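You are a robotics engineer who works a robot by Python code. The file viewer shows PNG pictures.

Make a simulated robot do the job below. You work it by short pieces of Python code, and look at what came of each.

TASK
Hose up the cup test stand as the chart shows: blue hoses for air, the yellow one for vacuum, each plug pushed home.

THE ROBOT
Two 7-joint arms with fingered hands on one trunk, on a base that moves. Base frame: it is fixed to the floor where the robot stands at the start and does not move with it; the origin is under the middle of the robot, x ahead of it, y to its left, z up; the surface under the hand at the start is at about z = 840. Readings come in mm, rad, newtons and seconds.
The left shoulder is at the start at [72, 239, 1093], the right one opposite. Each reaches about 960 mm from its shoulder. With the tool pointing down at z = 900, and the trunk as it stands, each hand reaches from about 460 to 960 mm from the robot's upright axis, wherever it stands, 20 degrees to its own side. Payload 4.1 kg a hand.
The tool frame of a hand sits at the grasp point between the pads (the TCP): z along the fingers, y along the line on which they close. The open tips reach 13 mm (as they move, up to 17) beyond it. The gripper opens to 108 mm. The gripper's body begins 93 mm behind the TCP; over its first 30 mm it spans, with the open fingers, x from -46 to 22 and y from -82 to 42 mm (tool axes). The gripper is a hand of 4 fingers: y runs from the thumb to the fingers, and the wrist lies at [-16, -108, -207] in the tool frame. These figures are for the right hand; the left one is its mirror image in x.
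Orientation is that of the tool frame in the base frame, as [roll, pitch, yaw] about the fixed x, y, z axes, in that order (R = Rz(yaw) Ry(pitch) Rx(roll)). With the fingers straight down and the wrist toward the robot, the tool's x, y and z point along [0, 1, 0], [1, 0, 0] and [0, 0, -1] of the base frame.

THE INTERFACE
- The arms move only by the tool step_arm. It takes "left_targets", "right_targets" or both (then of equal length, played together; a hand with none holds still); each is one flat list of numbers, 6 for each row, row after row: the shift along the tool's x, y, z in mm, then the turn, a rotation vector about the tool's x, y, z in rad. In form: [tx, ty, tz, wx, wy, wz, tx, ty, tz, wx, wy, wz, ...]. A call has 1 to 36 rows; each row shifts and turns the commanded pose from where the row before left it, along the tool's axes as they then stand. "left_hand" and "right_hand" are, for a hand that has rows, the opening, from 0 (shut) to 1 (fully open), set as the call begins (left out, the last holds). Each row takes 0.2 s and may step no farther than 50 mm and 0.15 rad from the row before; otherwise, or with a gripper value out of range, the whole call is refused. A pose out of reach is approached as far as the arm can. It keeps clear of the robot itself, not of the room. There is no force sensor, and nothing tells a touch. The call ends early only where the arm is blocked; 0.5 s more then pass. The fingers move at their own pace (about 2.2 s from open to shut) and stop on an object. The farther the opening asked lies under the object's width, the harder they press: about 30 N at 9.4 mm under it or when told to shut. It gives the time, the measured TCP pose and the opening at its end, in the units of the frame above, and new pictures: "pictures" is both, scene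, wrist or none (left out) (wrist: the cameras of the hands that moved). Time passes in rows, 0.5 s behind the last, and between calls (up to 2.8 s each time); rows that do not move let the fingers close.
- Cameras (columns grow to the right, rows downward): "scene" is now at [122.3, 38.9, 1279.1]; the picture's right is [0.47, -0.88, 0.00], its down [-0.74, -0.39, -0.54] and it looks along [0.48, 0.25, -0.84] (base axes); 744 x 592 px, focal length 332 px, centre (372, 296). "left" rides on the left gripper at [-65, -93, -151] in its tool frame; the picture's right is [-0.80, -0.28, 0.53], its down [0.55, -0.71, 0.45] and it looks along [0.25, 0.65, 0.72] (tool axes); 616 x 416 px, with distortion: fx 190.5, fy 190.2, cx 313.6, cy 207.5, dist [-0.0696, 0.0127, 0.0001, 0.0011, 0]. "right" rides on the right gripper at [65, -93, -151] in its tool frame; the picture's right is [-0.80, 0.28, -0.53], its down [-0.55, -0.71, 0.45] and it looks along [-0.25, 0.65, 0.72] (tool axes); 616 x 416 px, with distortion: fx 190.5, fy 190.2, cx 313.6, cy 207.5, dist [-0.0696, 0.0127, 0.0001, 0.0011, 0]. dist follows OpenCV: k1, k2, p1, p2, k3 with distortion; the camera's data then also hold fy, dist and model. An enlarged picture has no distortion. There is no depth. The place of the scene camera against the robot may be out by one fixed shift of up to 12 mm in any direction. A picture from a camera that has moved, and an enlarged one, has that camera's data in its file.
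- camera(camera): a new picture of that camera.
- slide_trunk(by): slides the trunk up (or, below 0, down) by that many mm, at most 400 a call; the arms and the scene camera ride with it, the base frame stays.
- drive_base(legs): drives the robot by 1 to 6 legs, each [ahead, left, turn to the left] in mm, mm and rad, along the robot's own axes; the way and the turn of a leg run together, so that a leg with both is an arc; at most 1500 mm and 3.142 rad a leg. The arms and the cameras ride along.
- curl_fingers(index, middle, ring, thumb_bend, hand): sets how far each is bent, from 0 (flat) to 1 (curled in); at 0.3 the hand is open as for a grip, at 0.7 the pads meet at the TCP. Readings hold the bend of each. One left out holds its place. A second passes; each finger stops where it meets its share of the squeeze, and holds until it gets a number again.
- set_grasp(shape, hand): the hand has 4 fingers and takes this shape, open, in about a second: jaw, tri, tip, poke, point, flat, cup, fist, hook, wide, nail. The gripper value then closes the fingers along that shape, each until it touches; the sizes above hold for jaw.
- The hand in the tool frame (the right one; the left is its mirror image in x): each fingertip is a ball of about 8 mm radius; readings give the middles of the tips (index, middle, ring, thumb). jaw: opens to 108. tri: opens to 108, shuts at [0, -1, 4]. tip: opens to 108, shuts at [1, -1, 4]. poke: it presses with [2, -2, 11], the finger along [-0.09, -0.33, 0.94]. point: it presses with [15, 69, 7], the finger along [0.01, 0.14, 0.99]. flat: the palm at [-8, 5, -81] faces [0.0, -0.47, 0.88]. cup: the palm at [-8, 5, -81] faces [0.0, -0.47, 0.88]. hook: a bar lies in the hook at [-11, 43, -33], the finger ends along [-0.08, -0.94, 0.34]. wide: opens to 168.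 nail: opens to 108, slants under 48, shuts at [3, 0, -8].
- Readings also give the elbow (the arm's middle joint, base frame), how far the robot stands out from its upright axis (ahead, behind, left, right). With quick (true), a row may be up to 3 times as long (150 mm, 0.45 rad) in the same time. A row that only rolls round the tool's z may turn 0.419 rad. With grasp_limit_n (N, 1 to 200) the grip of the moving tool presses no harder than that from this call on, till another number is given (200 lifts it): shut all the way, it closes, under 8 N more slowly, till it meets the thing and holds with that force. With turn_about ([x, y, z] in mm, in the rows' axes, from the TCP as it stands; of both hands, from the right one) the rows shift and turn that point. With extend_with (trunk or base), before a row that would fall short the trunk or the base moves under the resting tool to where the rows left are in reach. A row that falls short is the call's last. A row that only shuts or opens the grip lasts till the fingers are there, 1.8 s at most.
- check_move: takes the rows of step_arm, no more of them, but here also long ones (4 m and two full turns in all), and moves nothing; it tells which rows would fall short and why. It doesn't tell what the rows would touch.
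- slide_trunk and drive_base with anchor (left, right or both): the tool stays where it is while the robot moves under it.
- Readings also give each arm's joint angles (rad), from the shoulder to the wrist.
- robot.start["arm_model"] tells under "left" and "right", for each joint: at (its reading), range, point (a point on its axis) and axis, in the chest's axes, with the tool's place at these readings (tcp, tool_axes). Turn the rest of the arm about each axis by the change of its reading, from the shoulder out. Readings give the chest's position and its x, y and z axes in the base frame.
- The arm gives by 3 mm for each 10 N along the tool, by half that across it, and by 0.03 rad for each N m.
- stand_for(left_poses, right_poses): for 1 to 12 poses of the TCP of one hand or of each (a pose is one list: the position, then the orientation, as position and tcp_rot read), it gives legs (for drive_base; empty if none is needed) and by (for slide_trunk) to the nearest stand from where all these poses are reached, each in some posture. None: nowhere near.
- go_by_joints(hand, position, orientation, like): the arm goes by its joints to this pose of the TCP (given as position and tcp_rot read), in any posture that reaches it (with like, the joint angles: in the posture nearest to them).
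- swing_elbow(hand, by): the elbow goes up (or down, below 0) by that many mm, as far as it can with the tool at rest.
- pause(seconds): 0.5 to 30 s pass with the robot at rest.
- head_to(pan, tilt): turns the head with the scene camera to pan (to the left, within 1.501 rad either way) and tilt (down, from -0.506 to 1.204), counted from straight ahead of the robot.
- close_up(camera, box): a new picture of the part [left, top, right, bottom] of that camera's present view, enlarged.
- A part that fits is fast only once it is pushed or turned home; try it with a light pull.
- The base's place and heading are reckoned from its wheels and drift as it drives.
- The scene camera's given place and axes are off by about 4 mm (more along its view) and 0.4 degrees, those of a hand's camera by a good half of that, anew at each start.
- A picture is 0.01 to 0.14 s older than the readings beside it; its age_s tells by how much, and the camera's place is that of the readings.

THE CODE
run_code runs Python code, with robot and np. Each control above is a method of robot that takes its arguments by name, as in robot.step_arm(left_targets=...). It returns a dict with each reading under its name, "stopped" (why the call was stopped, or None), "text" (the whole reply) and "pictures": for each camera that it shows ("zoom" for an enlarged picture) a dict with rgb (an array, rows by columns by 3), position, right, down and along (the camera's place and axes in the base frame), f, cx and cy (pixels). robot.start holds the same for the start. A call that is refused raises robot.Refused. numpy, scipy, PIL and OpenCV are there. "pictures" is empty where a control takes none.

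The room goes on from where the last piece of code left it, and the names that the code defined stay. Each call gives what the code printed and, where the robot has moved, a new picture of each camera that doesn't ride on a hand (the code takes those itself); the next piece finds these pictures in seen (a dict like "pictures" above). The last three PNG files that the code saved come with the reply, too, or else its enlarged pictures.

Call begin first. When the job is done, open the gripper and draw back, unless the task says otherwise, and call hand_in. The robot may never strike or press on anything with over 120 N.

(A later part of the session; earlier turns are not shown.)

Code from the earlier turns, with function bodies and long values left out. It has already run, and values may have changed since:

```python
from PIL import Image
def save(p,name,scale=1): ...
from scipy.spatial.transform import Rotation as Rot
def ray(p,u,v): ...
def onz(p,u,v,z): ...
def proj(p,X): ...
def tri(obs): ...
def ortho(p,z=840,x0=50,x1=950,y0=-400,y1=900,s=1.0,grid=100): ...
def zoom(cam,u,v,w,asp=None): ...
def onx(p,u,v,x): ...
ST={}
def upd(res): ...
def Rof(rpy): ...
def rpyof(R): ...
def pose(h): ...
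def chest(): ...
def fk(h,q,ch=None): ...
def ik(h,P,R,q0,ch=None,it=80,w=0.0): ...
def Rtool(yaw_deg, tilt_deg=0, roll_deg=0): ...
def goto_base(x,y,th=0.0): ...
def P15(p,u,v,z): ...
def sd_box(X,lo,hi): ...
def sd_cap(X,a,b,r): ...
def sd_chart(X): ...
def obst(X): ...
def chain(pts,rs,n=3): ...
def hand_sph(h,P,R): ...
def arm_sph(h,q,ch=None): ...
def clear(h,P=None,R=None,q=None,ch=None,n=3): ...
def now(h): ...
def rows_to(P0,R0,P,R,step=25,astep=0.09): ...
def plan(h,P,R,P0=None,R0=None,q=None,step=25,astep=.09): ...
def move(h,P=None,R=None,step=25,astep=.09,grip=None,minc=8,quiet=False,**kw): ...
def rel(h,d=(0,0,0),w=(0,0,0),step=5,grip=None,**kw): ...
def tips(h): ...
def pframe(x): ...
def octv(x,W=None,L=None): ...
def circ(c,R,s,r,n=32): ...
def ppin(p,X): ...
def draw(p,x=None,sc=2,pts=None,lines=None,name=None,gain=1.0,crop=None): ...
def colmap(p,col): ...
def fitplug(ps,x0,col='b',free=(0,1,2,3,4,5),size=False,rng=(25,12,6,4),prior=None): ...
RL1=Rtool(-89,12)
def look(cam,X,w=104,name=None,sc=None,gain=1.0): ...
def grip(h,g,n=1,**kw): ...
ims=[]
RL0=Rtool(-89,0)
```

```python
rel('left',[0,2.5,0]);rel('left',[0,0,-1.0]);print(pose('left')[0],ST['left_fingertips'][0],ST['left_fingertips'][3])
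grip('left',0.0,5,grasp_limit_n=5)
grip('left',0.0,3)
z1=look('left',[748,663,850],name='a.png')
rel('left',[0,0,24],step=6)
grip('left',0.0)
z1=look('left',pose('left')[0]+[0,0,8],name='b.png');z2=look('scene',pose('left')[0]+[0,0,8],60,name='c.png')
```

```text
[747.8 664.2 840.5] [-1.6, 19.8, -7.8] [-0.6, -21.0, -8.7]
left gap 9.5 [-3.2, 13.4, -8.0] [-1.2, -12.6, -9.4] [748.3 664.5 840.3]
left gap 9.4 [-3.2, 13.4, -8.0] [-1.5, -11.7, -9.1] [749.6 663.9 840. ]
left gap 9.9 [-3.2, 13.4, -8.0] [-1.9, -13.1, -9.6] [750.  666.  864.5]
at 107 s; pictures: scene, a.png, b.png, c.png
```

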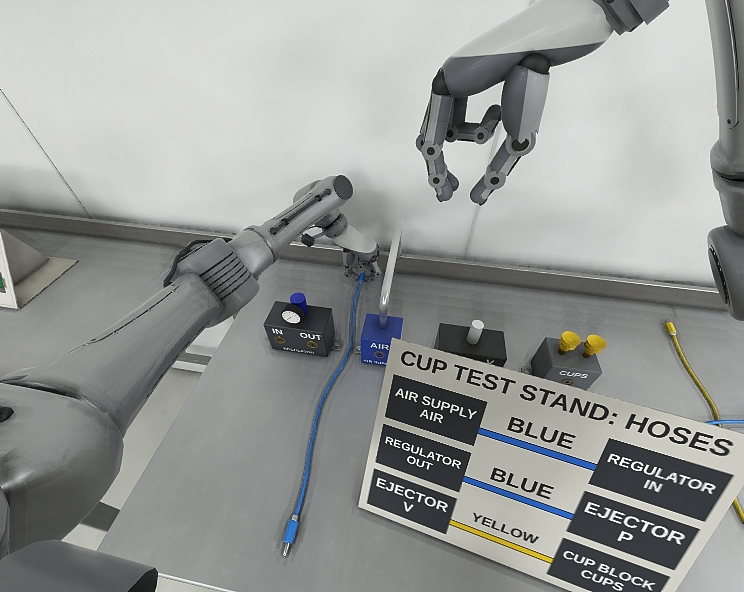

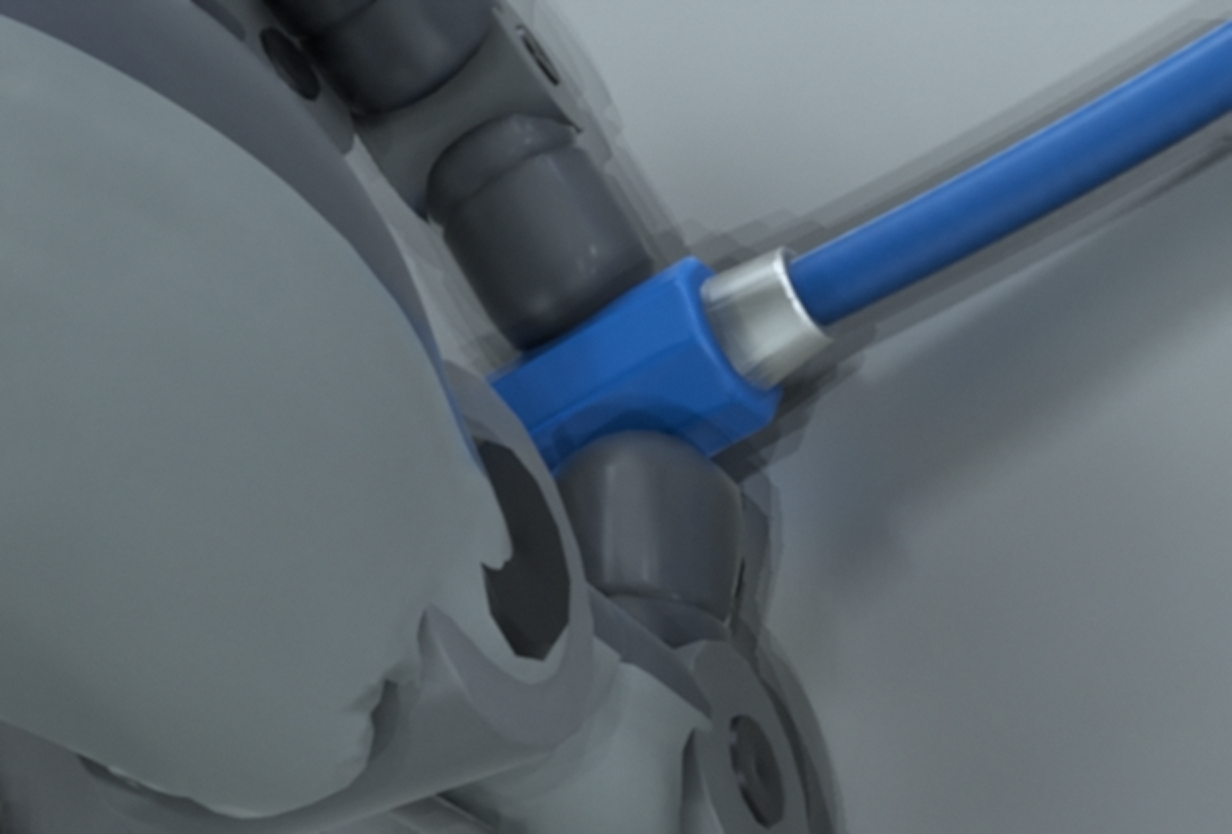

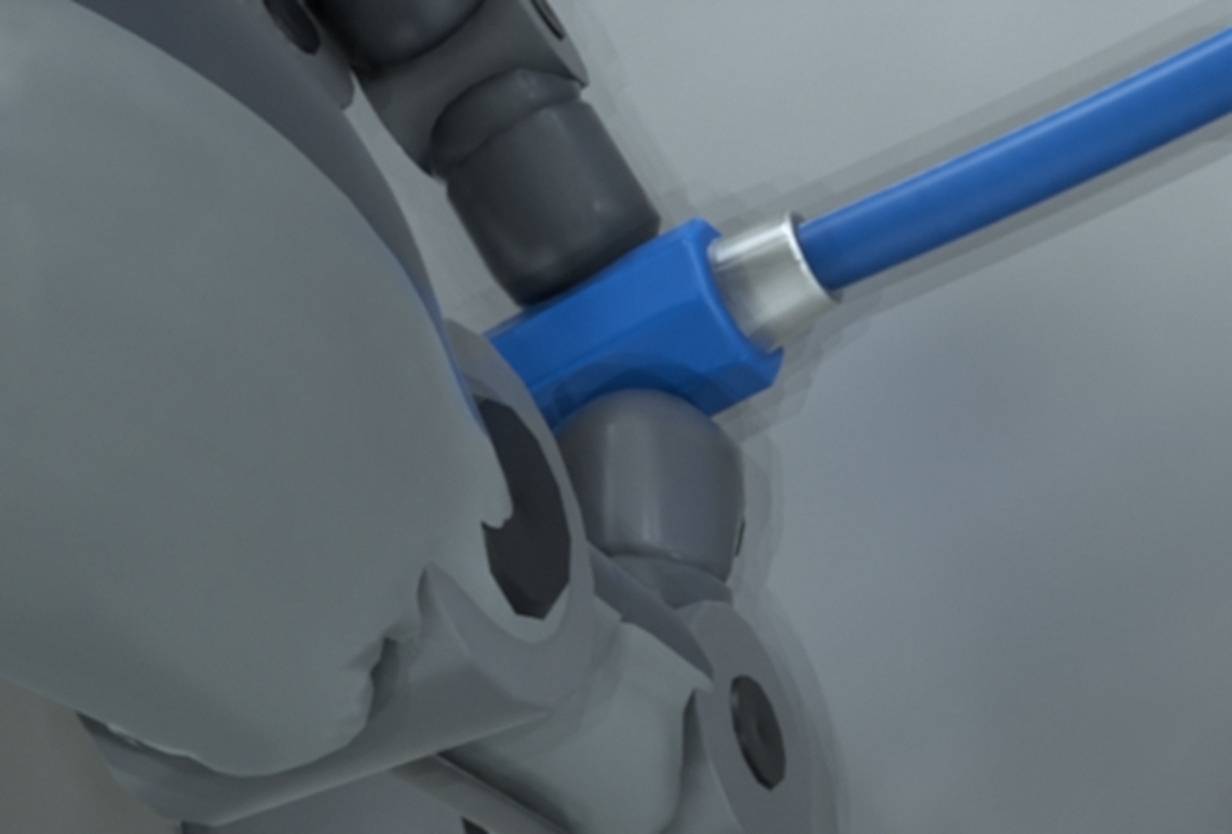

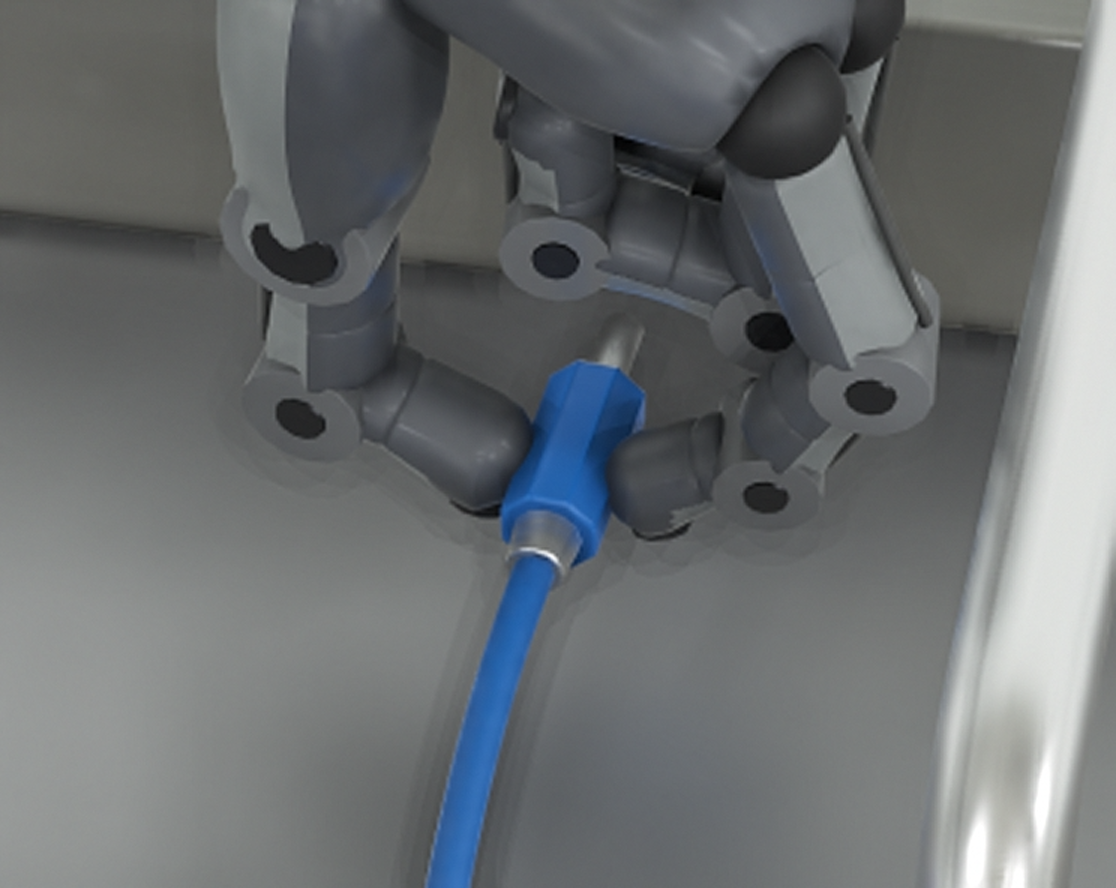

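```python
P,R=pose('left')
x0=[765,664,871,1,0,0]
print(fitplug([z2],x0,free=(0,1,3,4),rng=(25,15,8,4)))
o=fitplug([z1],x0,free=(0,1,2,3,4),rng=(25,15,8,4));print(o)
draw(z1,o[0],name='a.png')
for F in (10,15,20):
    grip('left',0.0,3,grasp_limit_n=F)
z1=look('left',pose('left')[0]+[0,0,8],name='b.png');z2=look('scene',pose('left')[0]+[0,0,8],60,name='c.png')
```

```text
(array([761.445, 662.913, 871.   ,  -2.197,  -0.74 ,   0.   ]), np.float64(0.5055473054562889), 64)
(array([759.479, 670.753, 886.374,  22.85 ,  31.823,   0.   ]), np.float64(0.5121057824461046), 47)
left gap 8.3 [-2.5, 12.8, -7.6] [-2.2, -11.7, -10.2] [750.  665.8 864.4]
left gap 8.7 [-2.8, 12.5, -8.2] [-2.2, -11.7, -10.2] [750.  665.8 864.4]
left gap 8.3 [-2.8, 12.5, -8.2] [-2.2, -11.7, -10.2] [750.  665.8 864.4]
at 110 s; pictures: scene, a.png, b.png, c.png
```

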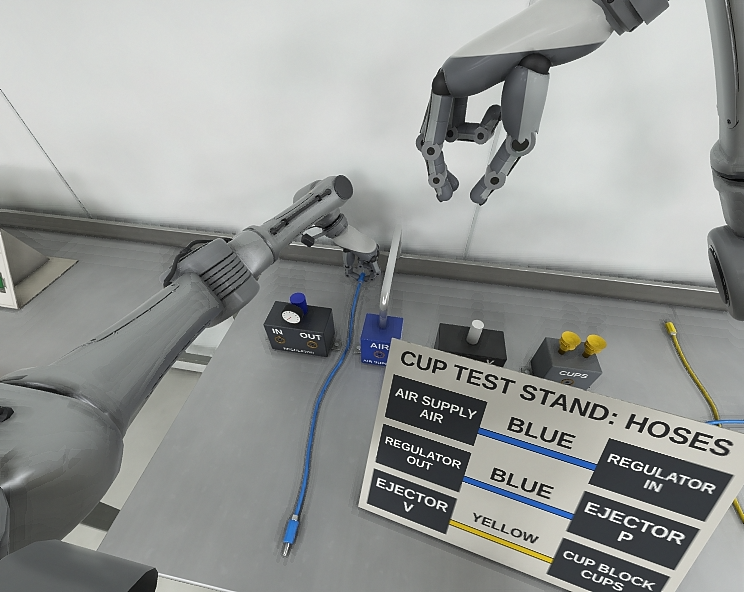

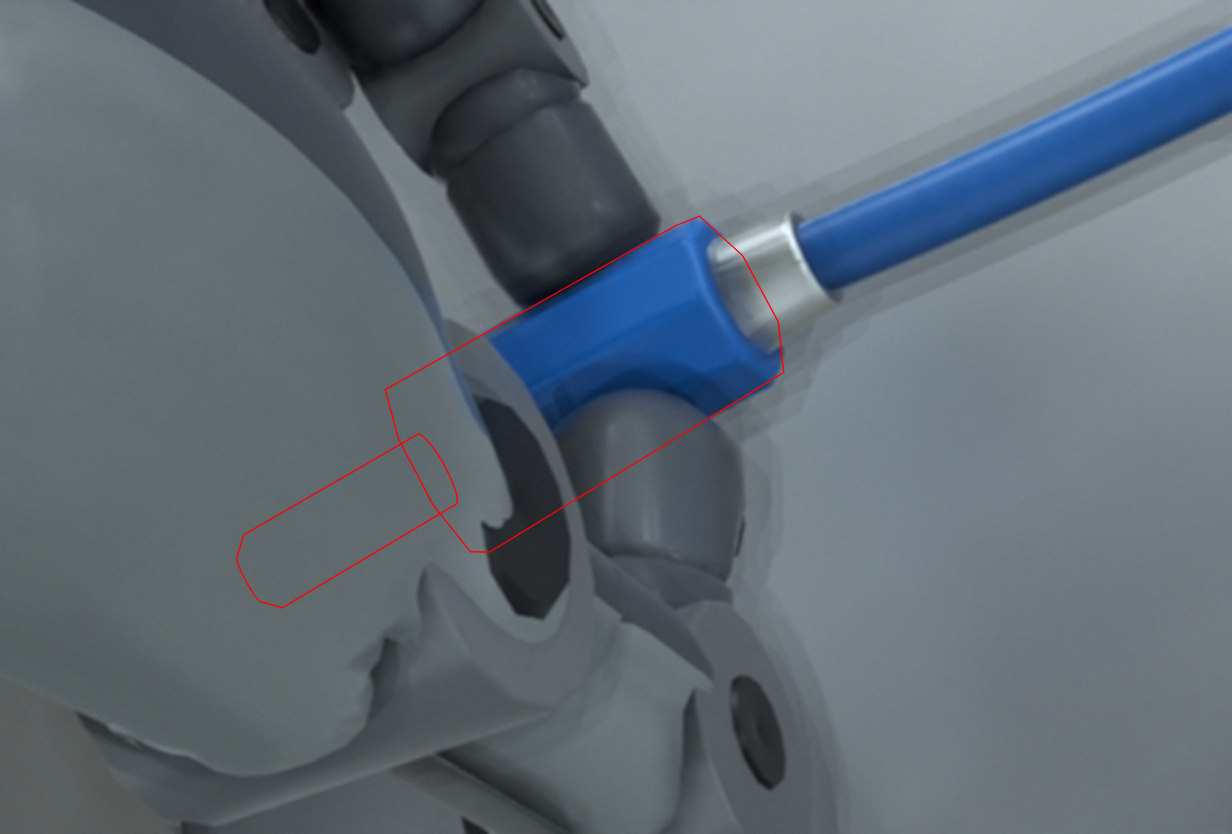

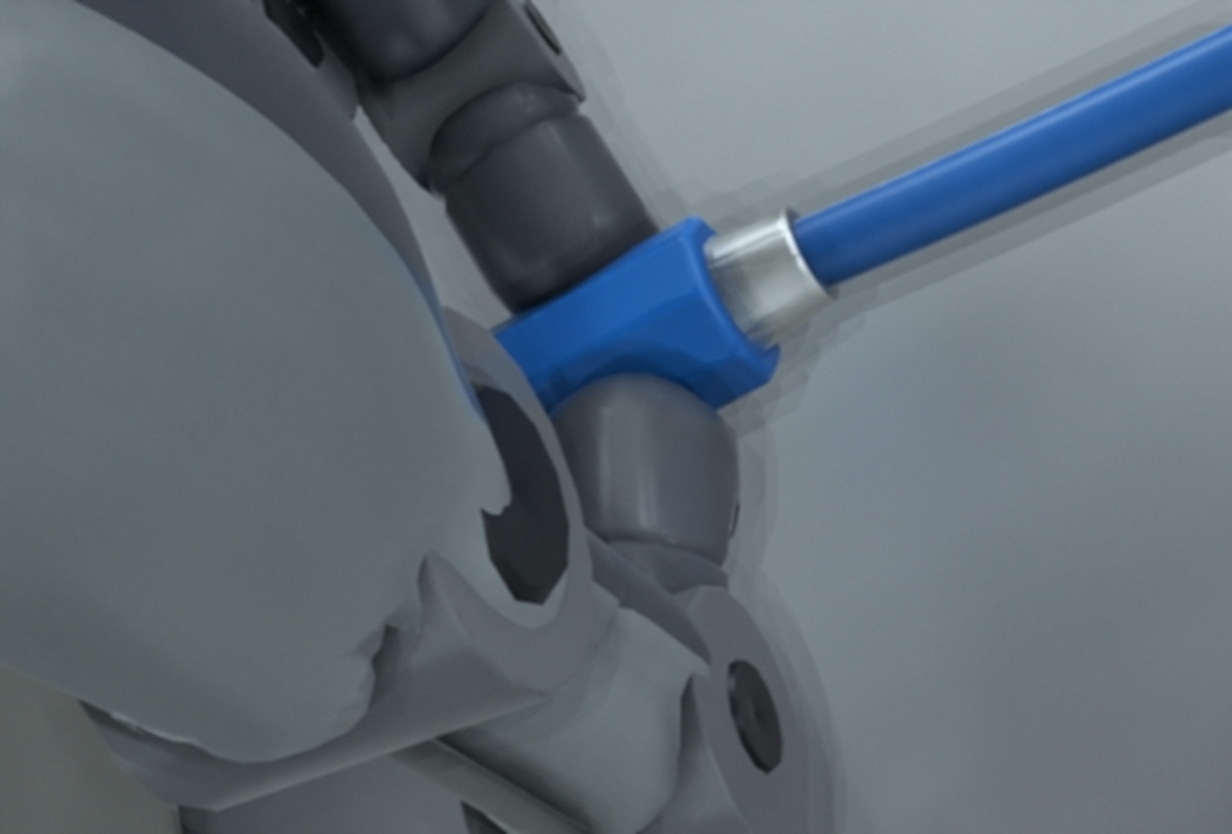

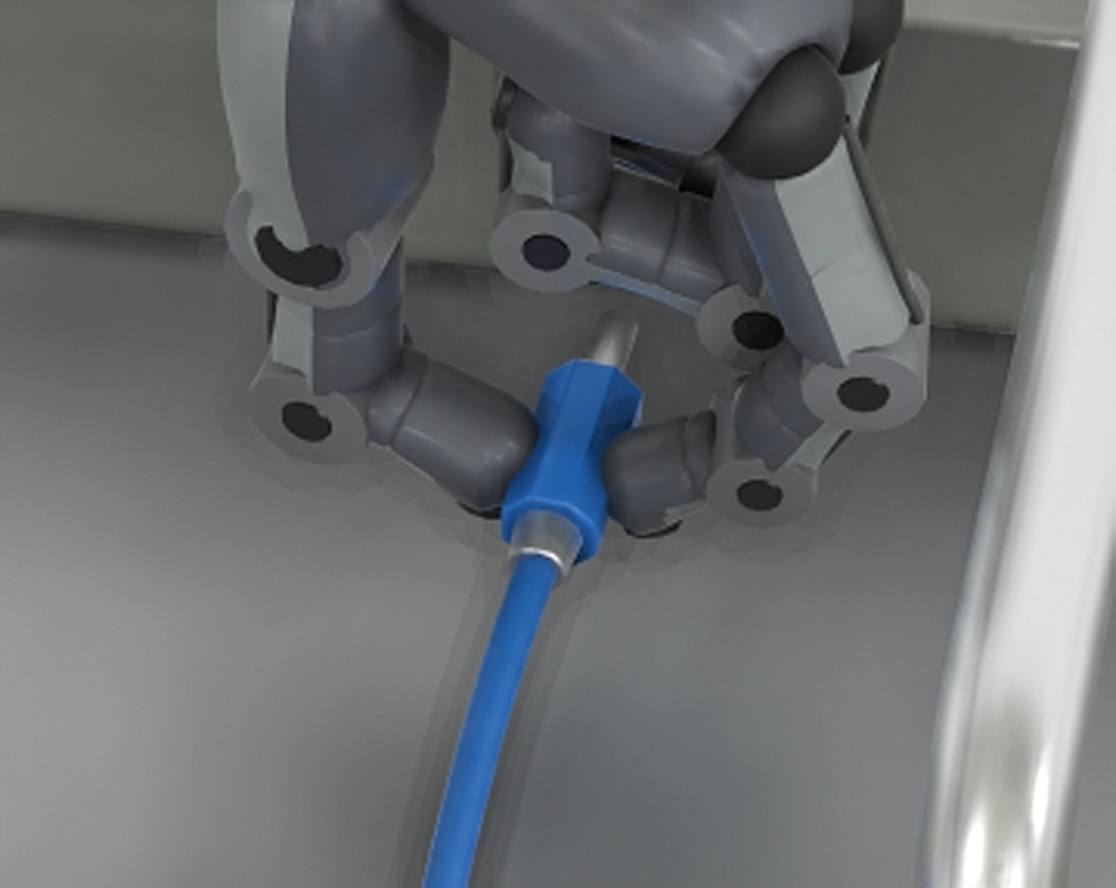

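```python
def about(h,pt_tool,w_base_deg,d=(0,0,0),astep=0.04,grip=None,minc=6,**kw):
    P0,R0=pose(h);c=P0+R0@np.array(pt_tool,float)
    w=np.radians(np.array(w_base_deg,float));n=max(1,int(np.ceil(max(np.linalg.norm(w)/astep,np.linalg.norm(d)/10))))
    rows=[];Pp,Rp=P0,R0;q=np.array(ST[h+'_joint angles']);worst=[('',999)]
    for i in range(1,n+1):
        Rw=Rot.from_rotvec(w*i/n).as_matrix();Rn=Rw@R0;Pn=c+np.array(d)*i/n-Rn@np.array(pt_tool,float)
        rows+=list(Rp.T@(Pn-Pp))+list(Rot.from_matrix(Rp.T@Rn).as_rotvec());Pp,Rp=Pn,Rn
        q,e=ik(h,Pn,Rn,q);cl=clear(h,Pn,Rn,q)
        if cl[0][1]<worst[0][1]:worst=cl
    if worst[0][1]<minc:raise Exception(f'clearance {worst}')
    rows=[float(x) for x in rows]
    for i in range(0,len(rows),216):
        a={h+'_targets':rows[i:i+216]}
        if grip is not None:a[h+'_hand']=grip
        res=upd(robot.step_arm(**a,**kw))
        if res['stopped']:raise Exception(res['stopped'])
    return res
GP=np.array([-2.5,0.4,-9.0])
P0,R0=pose('left');Rn=Rtool(-89,27);print(plan('left',P0+R0@GP-Rn@GP-[0,0,24],Rn)[1:])
rel('left',[0,0,-23.5],step=5);print(pose('left')[0])
grip('left',0.0,2,grasp_limit_n=5)
about('left',GP,[0,-27,0],d=[0,0,0.5]);print(pose('left')[0],now('left'))
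grip('left',0.0,2,grasp_limit_n=15)
z1=look('left',pose('left')[0]+[0,0,8],name='a.png')
rel('left',[0,0,24],step=5)
grip('left',0.0,1)
z1=look('left',pose('left')[0]+[0,0,8],name='b.png');z2=look('scene',pose('left')[0]+[0,0,8],60,name='c.png')
```

```text
(array([ 0.769,  0.581, -0.679,  1.315,  1.266, -0.929, -1.223]), np.float64(6.767489527582983e-05), [('arm-reg', 15), ('hand-reg', 25), ('hand-wall', 31)])
[749.6 664.4 838.7]
left gap 8.0 [-2.8, 12.5, -8.2] [-2.0, -13.1, -8.5] [749.3 664.3 839. ]
[750.  664.5 844.1] [('arm-reg', 16), ('hand-reg', 22), ('hand-wall', 50)]
left gap 9.0 [-3.8, 12.2, -7.6] [-1.9, -11.7, -9.2] [750.3 664.5 844.1]
left gap 7.8 [-4.5, 11.8, -7.2] [-2.0, -11.8, -9.4] [753.3 663.2 866.5]
at 120 s; pictures: scene, a.png, b.png, c.png
```

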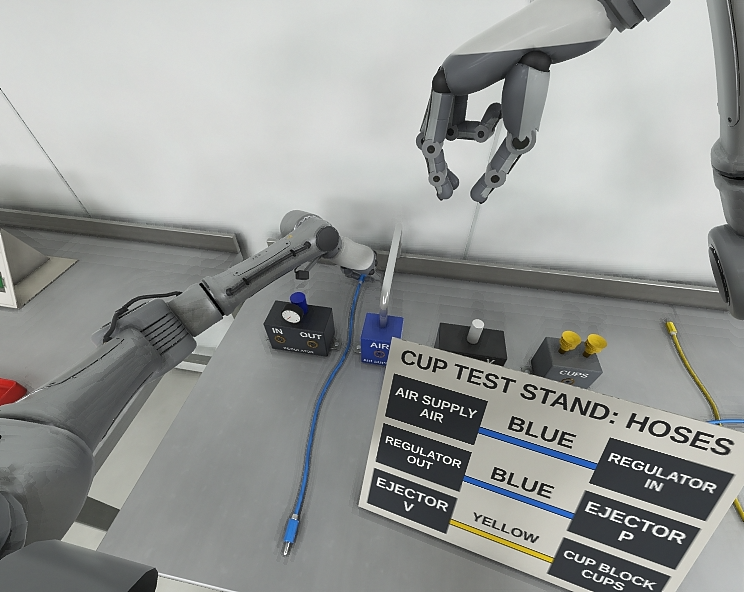

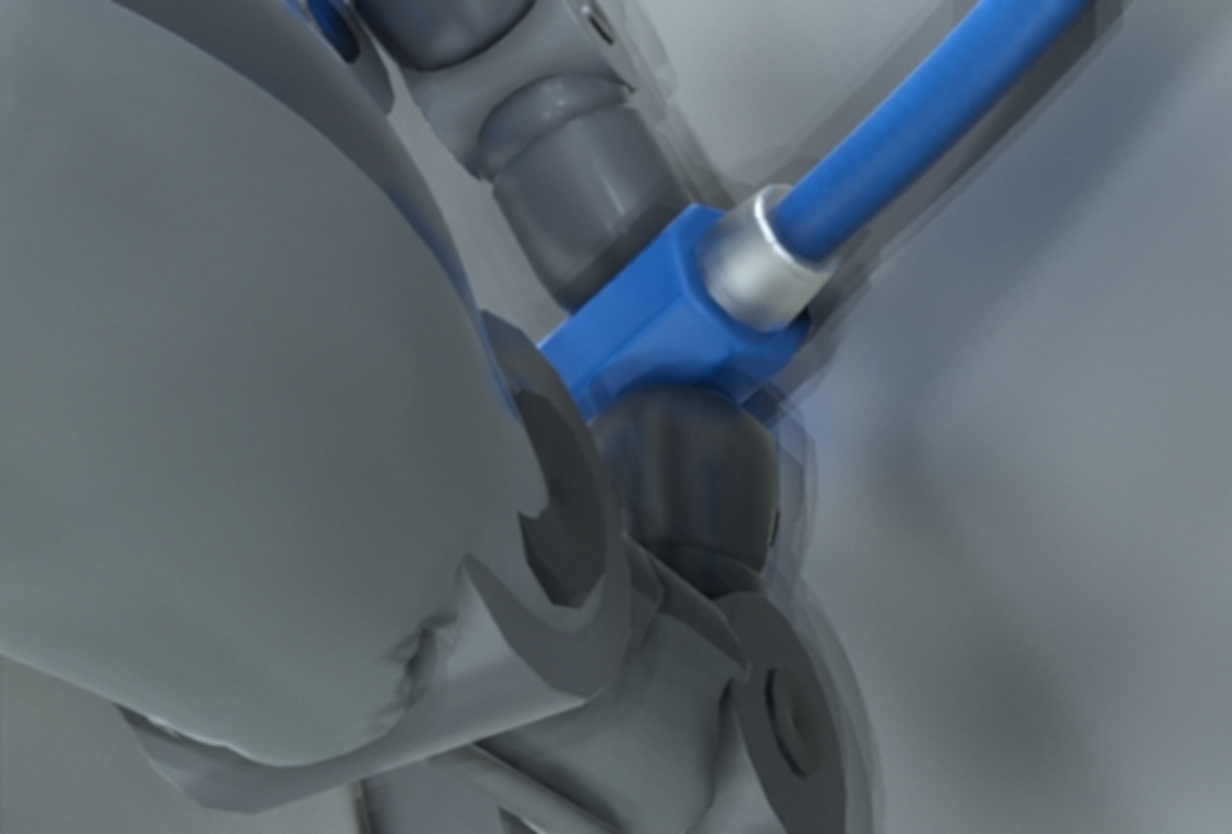

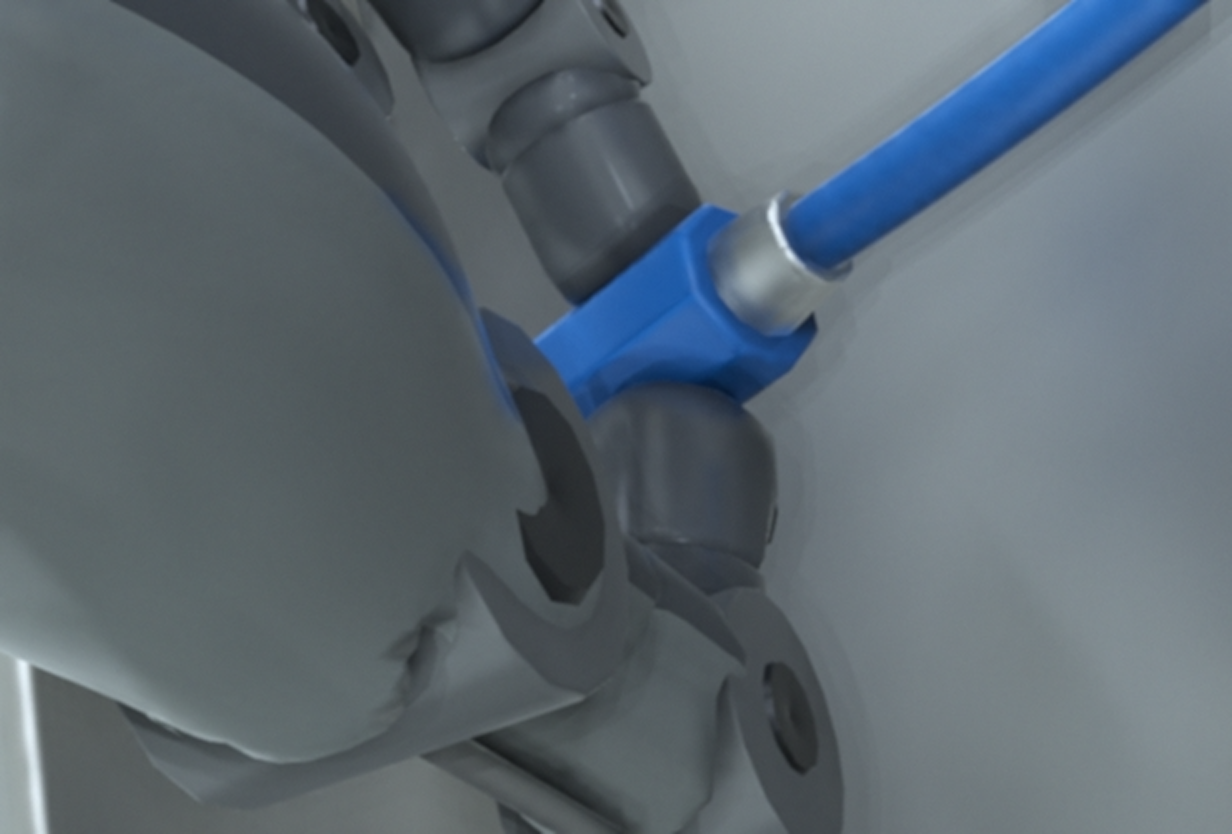

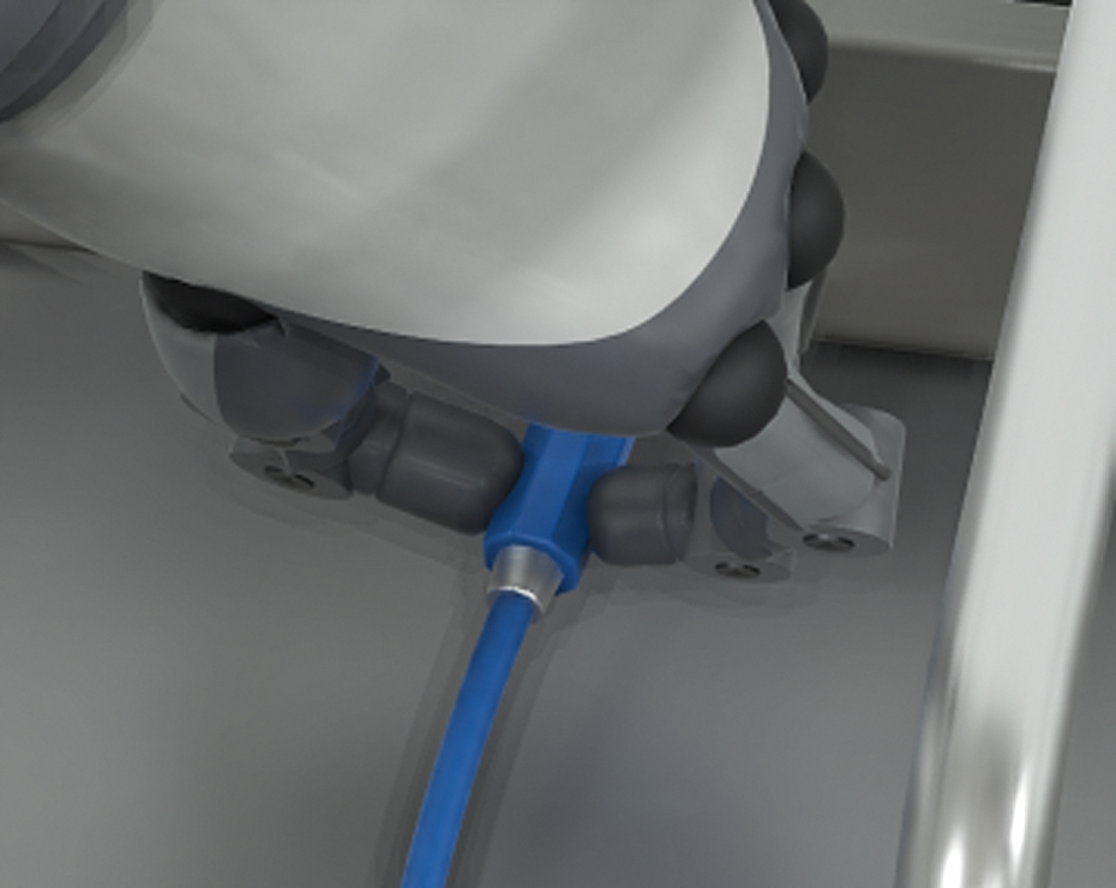

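```python
upd(robot.head_to(pan=0.35,tilt=0.95))
move('left',[735,685,1000],Rtool(-89,27),step=15)
sa=robot.camera(camera='scene')['pictures']['scene'];save(sa,'a.png')
move('left',[650,700,1000],Rtool(-110,27),step=15,astep=.05)
print(ST['left_finger_gap'])
```

```text
left at [734.2 688.1 998.3] err [-0.8  3.1 -1.7] [-0.1  0.  -0.4] q [ 0.84  0.78 -0.59  1.64  1.33 -1.13 -0.98] [('hand-pipe', 47), ('hand-wall', 99), ('hand-reg', 108)]
left at [ 653.4  699.4 1000. ] err [ 3.4 -0.6  0. ] [-0.3 -0.2  0.3] q [ 0.75  0.89 -0.51  1.79  1.62 -1.26 -1.3 ] [('hand-pipe', 72), ('hand-reg', 78), ('hand-air', 105)]
8.4
at 126 s; pictures: scene, a.png
```

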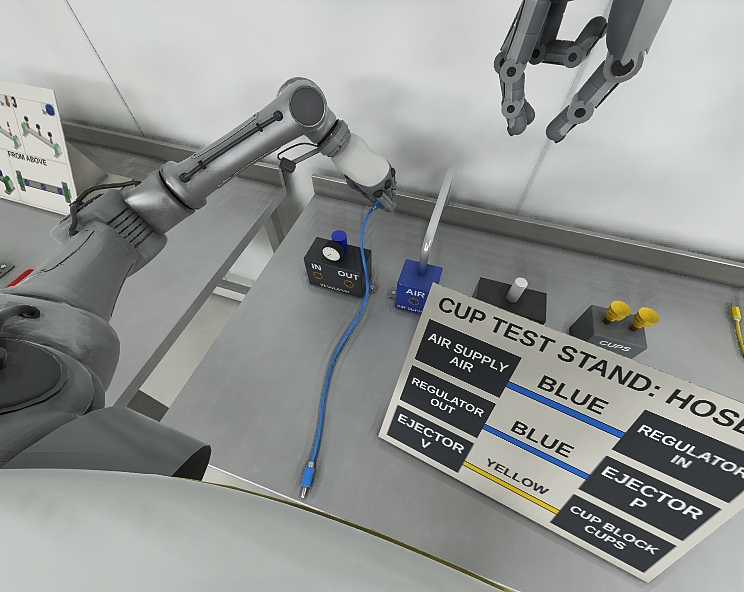

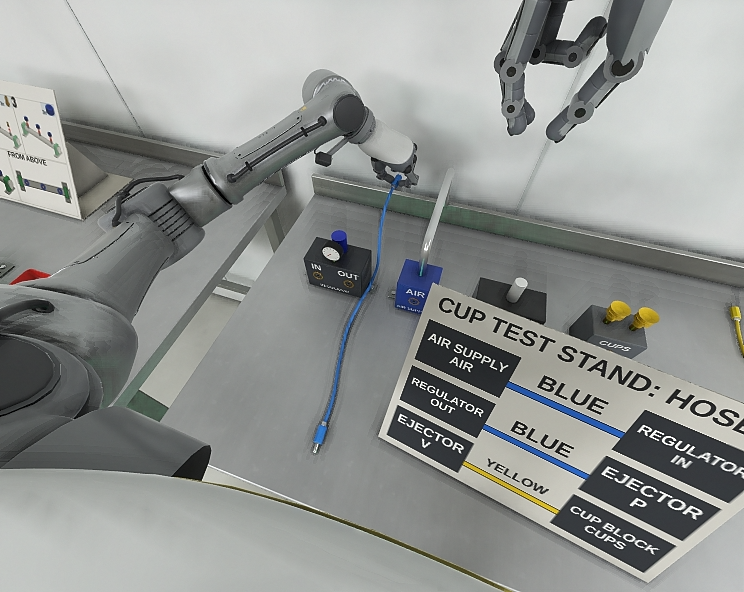

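```python
move('right',[430,330,1330],Rtool(60,0))
move('left',[640,690,1060],Rtool(-90,27),step=15,astep=.05)
upd(robot.slide_trunk(by=160))
sa=robot.camera(camera='scene')['pictures']['scene'];save(sa,'a.png')
move('left',[520,700,1330],Rtool(-90,27),step=12)
sa=robot.camera(camera='scene')['pictures']['scene'];save(sa,'b.png')
move('left',[500,720,1420],Rtool(-90,27),step=10)
print(ST['left_finger_gap'],ST['trunk travel left (down, up)'])
```

```text
right at [ 427.6  331.2 1327.9] err [-2.4  1.2 -2.1] [ 0.4  0.3 -0.2] q [ 1.26  1.03 -0.25  1.93 -1.35  1.76 -2.96] [('arm-chart', 136), ('arm-gus', 214), ('hand-chart', 225)]
left at [ 638.7  691.  1062. ] err [-1.3  1.   2. ] [-0.1  0.3 -0.2] q [ 0.76  0.95 -0.51  2.02  1.36 -1.2  -0.74] [('hand-pipe', 83), ('hand-reg', 102), ('hand-air', 149)]
left at [ 518.7  700.  1331.2] err [-1.3  0.   1.2] [-0.1 -0.1  0.1] q [ 0.76  1.2  -0.29  2.4   1.57 -1.26 -0.45] [('hand-chart', 284), ('hand-wall', 315), ('hand-pipe', 322)]
left at [ 500.6  720.4 1420.1] err [0.6 0.4 0.1] [-0.  0. -0.] q [ 0.9   1.3  -0.16  2.34  1.83 -1.35 -0.44] [('hand-wall', 333), ('arm-wall', 348), ('hand-chart', 362)]
8.5 [-930.0, 10.0]
at 142 s; pictures: scene, a.png, b.png
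```

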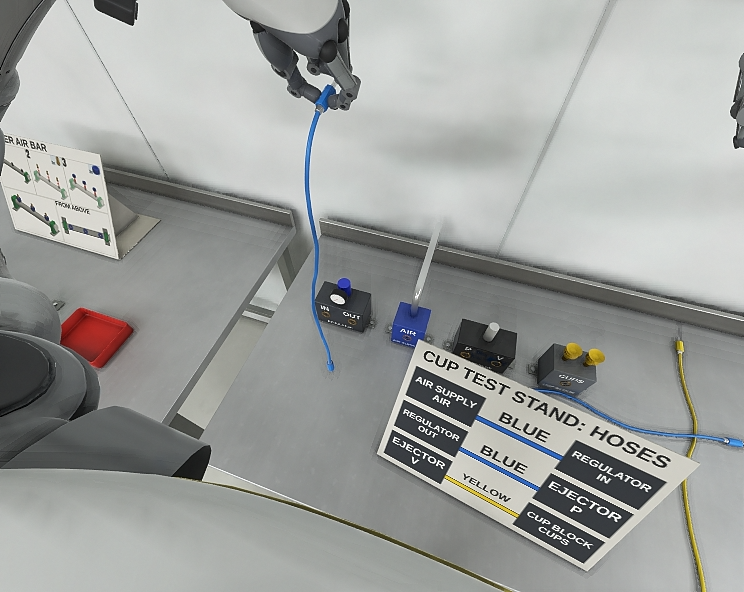

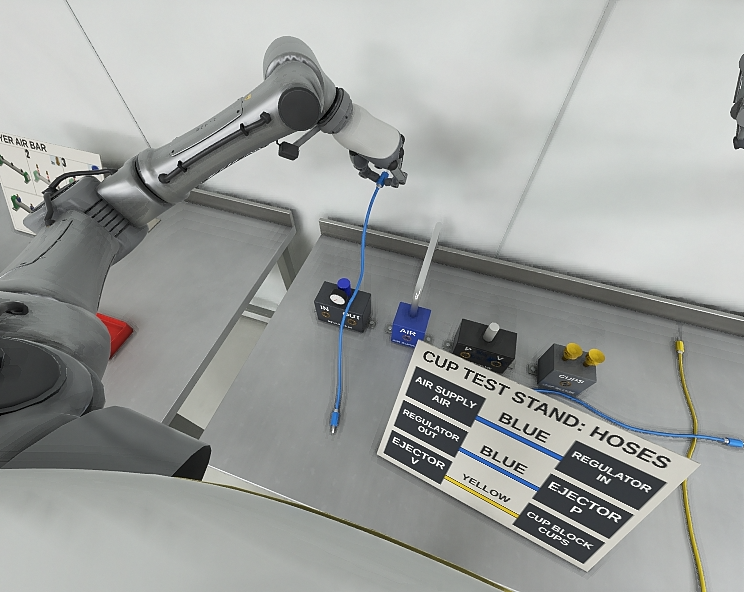

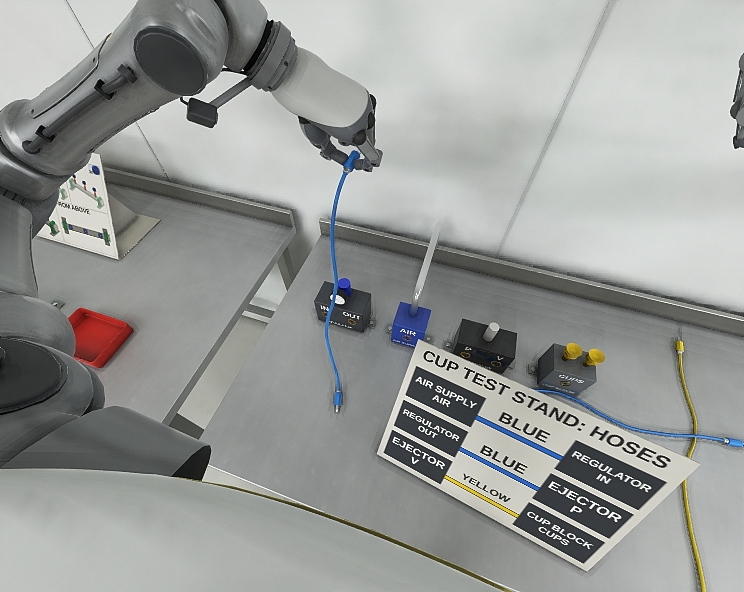

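```python
sA=robot.camera(camera='scene')['pictures']['scene']
rA=robot.camera(camera='right')['pictures']['right'];save(rA,'r.png',2)
z1=look('left',pose('left')[0]+[0,0,8],name='a.png');z2=look('scene',pose('left')[0]+[0,0,8],100,name='b.png')
```

```text
at 148 s; pictures: r.png, a.png, b.png
```

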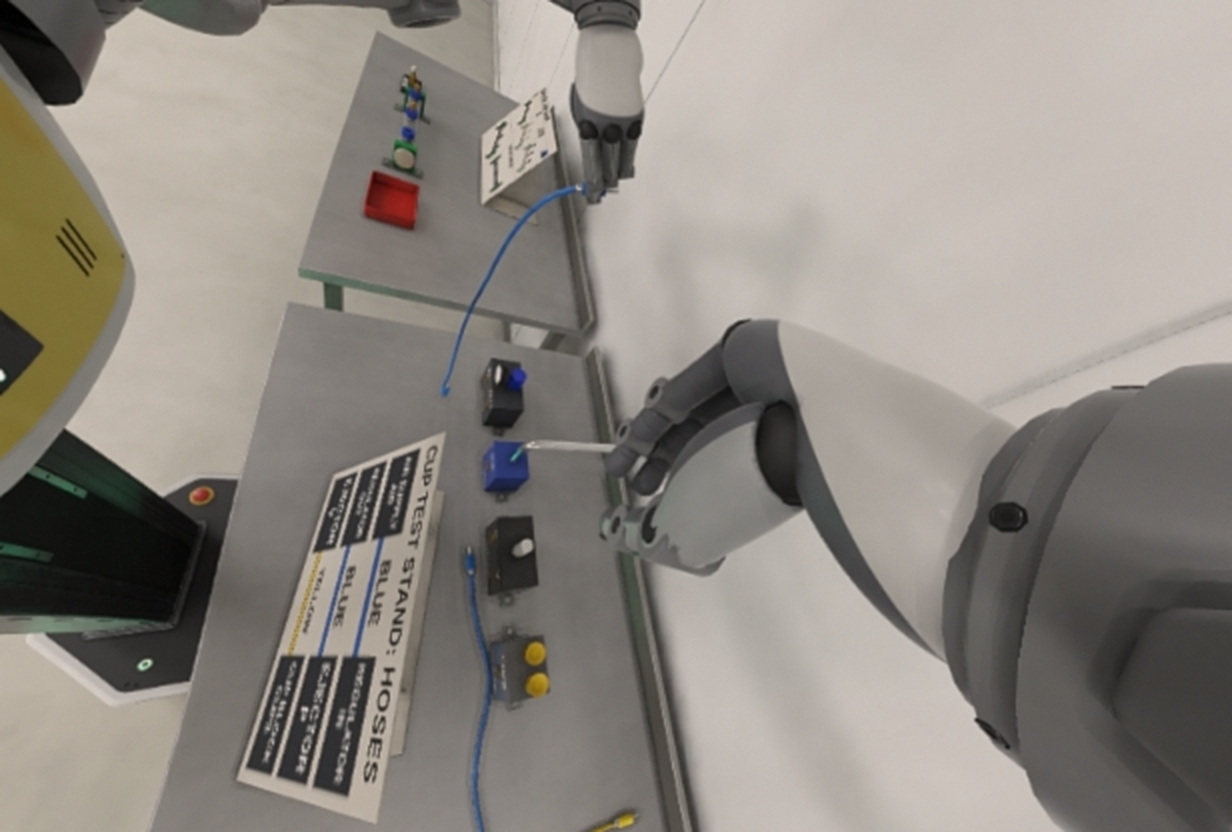

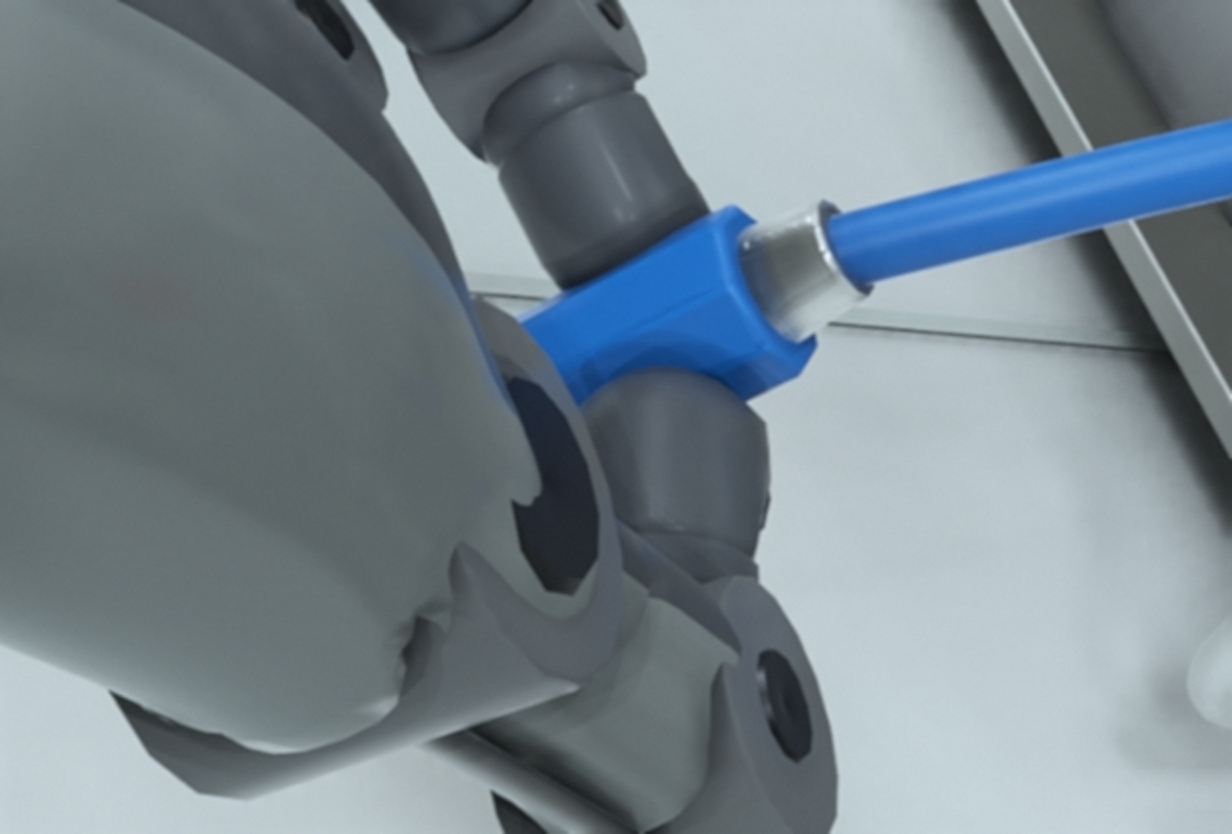

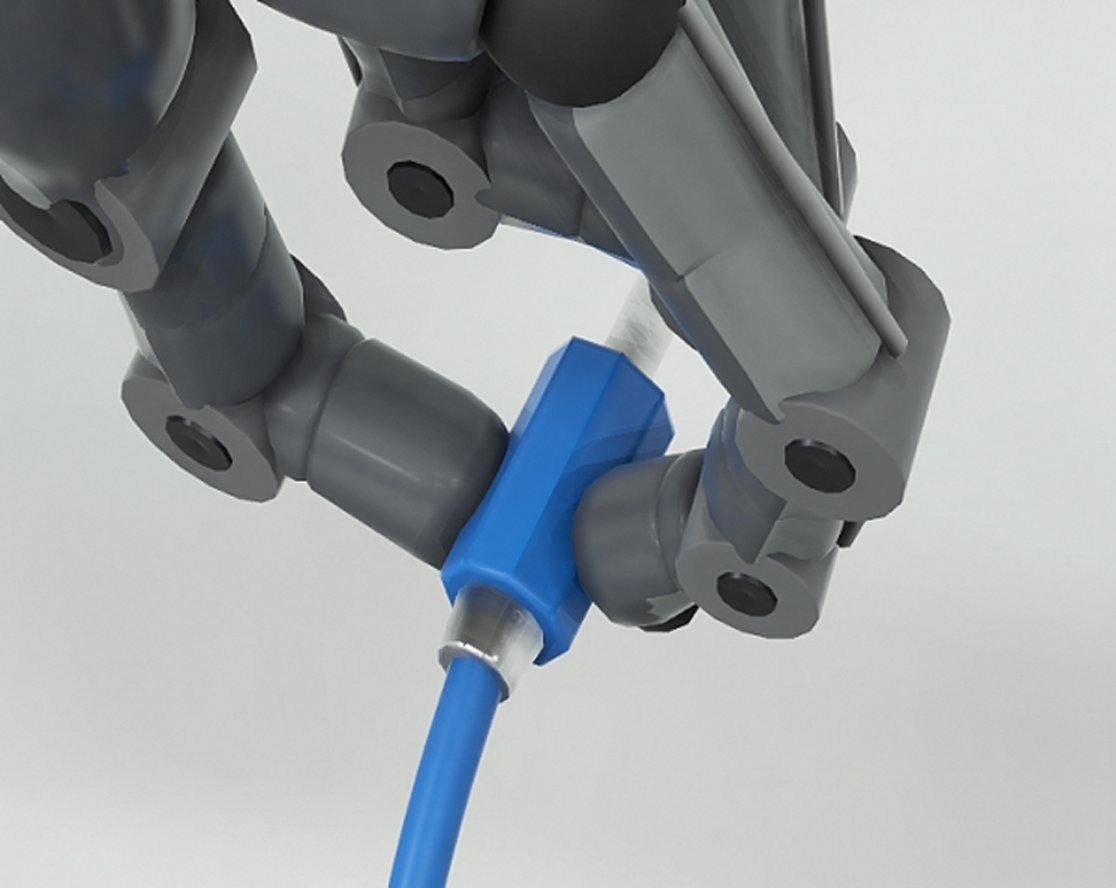

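```python
print(tri([(sA,331,369),(rA,445/2,393/2)]))
P0,R0=pose('left');q=None
for P,R in [([570,850,1400],Rtool(-90,27)),([570,850,1370],Rtool(-90,27)),([430,820,1300],Rtool(-90,27)),([380,750,1180],Rtool(-90,27)),([400,680,1030],Rtool(-90,27)),([450,640,900],Rtool(-90,27))]:
    rows,q,e,w=plan('left',P,R,P0,R0,q);P0,R0=np.array(P,float),R;print(P,q.round(2),round(e,4),w)
move('left',[530,850,1410],Rtool(-90,27),step=8)
upd(robot.pause(seconds=2))
sA=robot.camera(camera='scene')['pictures']['scene']
rA=robot.camera(camera='right')['pictures']['right'];save(rA,'r.png',2)
```

```text
(array([417.285, 749.306, 828.556]), [25.3, 25.3])
[570, 850, 1400] [ 0.74  1.33 -0.07  1.97  1.9  -1.43 -0.91] 0.0 [('hand-wall', 263), ('arm-wall', 278), ('hand-chart', 372)]
[570, 850, 1370] [ 0.67  1.32 -0.07  2.    1.87 -1.39 -0.93] 0.0 [('hand-wall', 263), ('arm-wall', 279), ('hand-reg', 393)]
[430, 820, 1300] [ 0.03  1.36  0.39  2.48  1.85 -1.21 -0.8 ] 0.0 [('hand-wall', 283), ('arm-wall', 298), ('hand-chart', 314)]
[380, 750, 1180] [-1.01  2.08  0.35  2.49  0.18 -0.1   0.38] 0.3689 [('hand-chart', 188), ('hand-reg', 242), ('hand-pipe', 269)]
[400, 680, 1030] [-1.13  2.55  0.4   2.15 -1.19 -0.61  2.01] 0.66 [('hand-chart', 77), ('hand-reg', 128), ('hand-air', 155)]
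[450, 640, 900] [-1.13  2.55  0.39  2.03 -1.14 -0.91  1.99] 1.4561 [('hand-air', 58), ('hand-reg', 61), ('hand-chart', 66)]
left at [ 529.6  848.  1411.5] err [-0.4 -2.   1.5] [-0.  0. -0.] q [ 0.64  1.4   0.07  2.09  1.98 -1.42 -0.84] [('hand-wall', 304), ('arm-wall', 322), ('hand-chart', 429)]
at 159 s; pictures: scene, r.png
```

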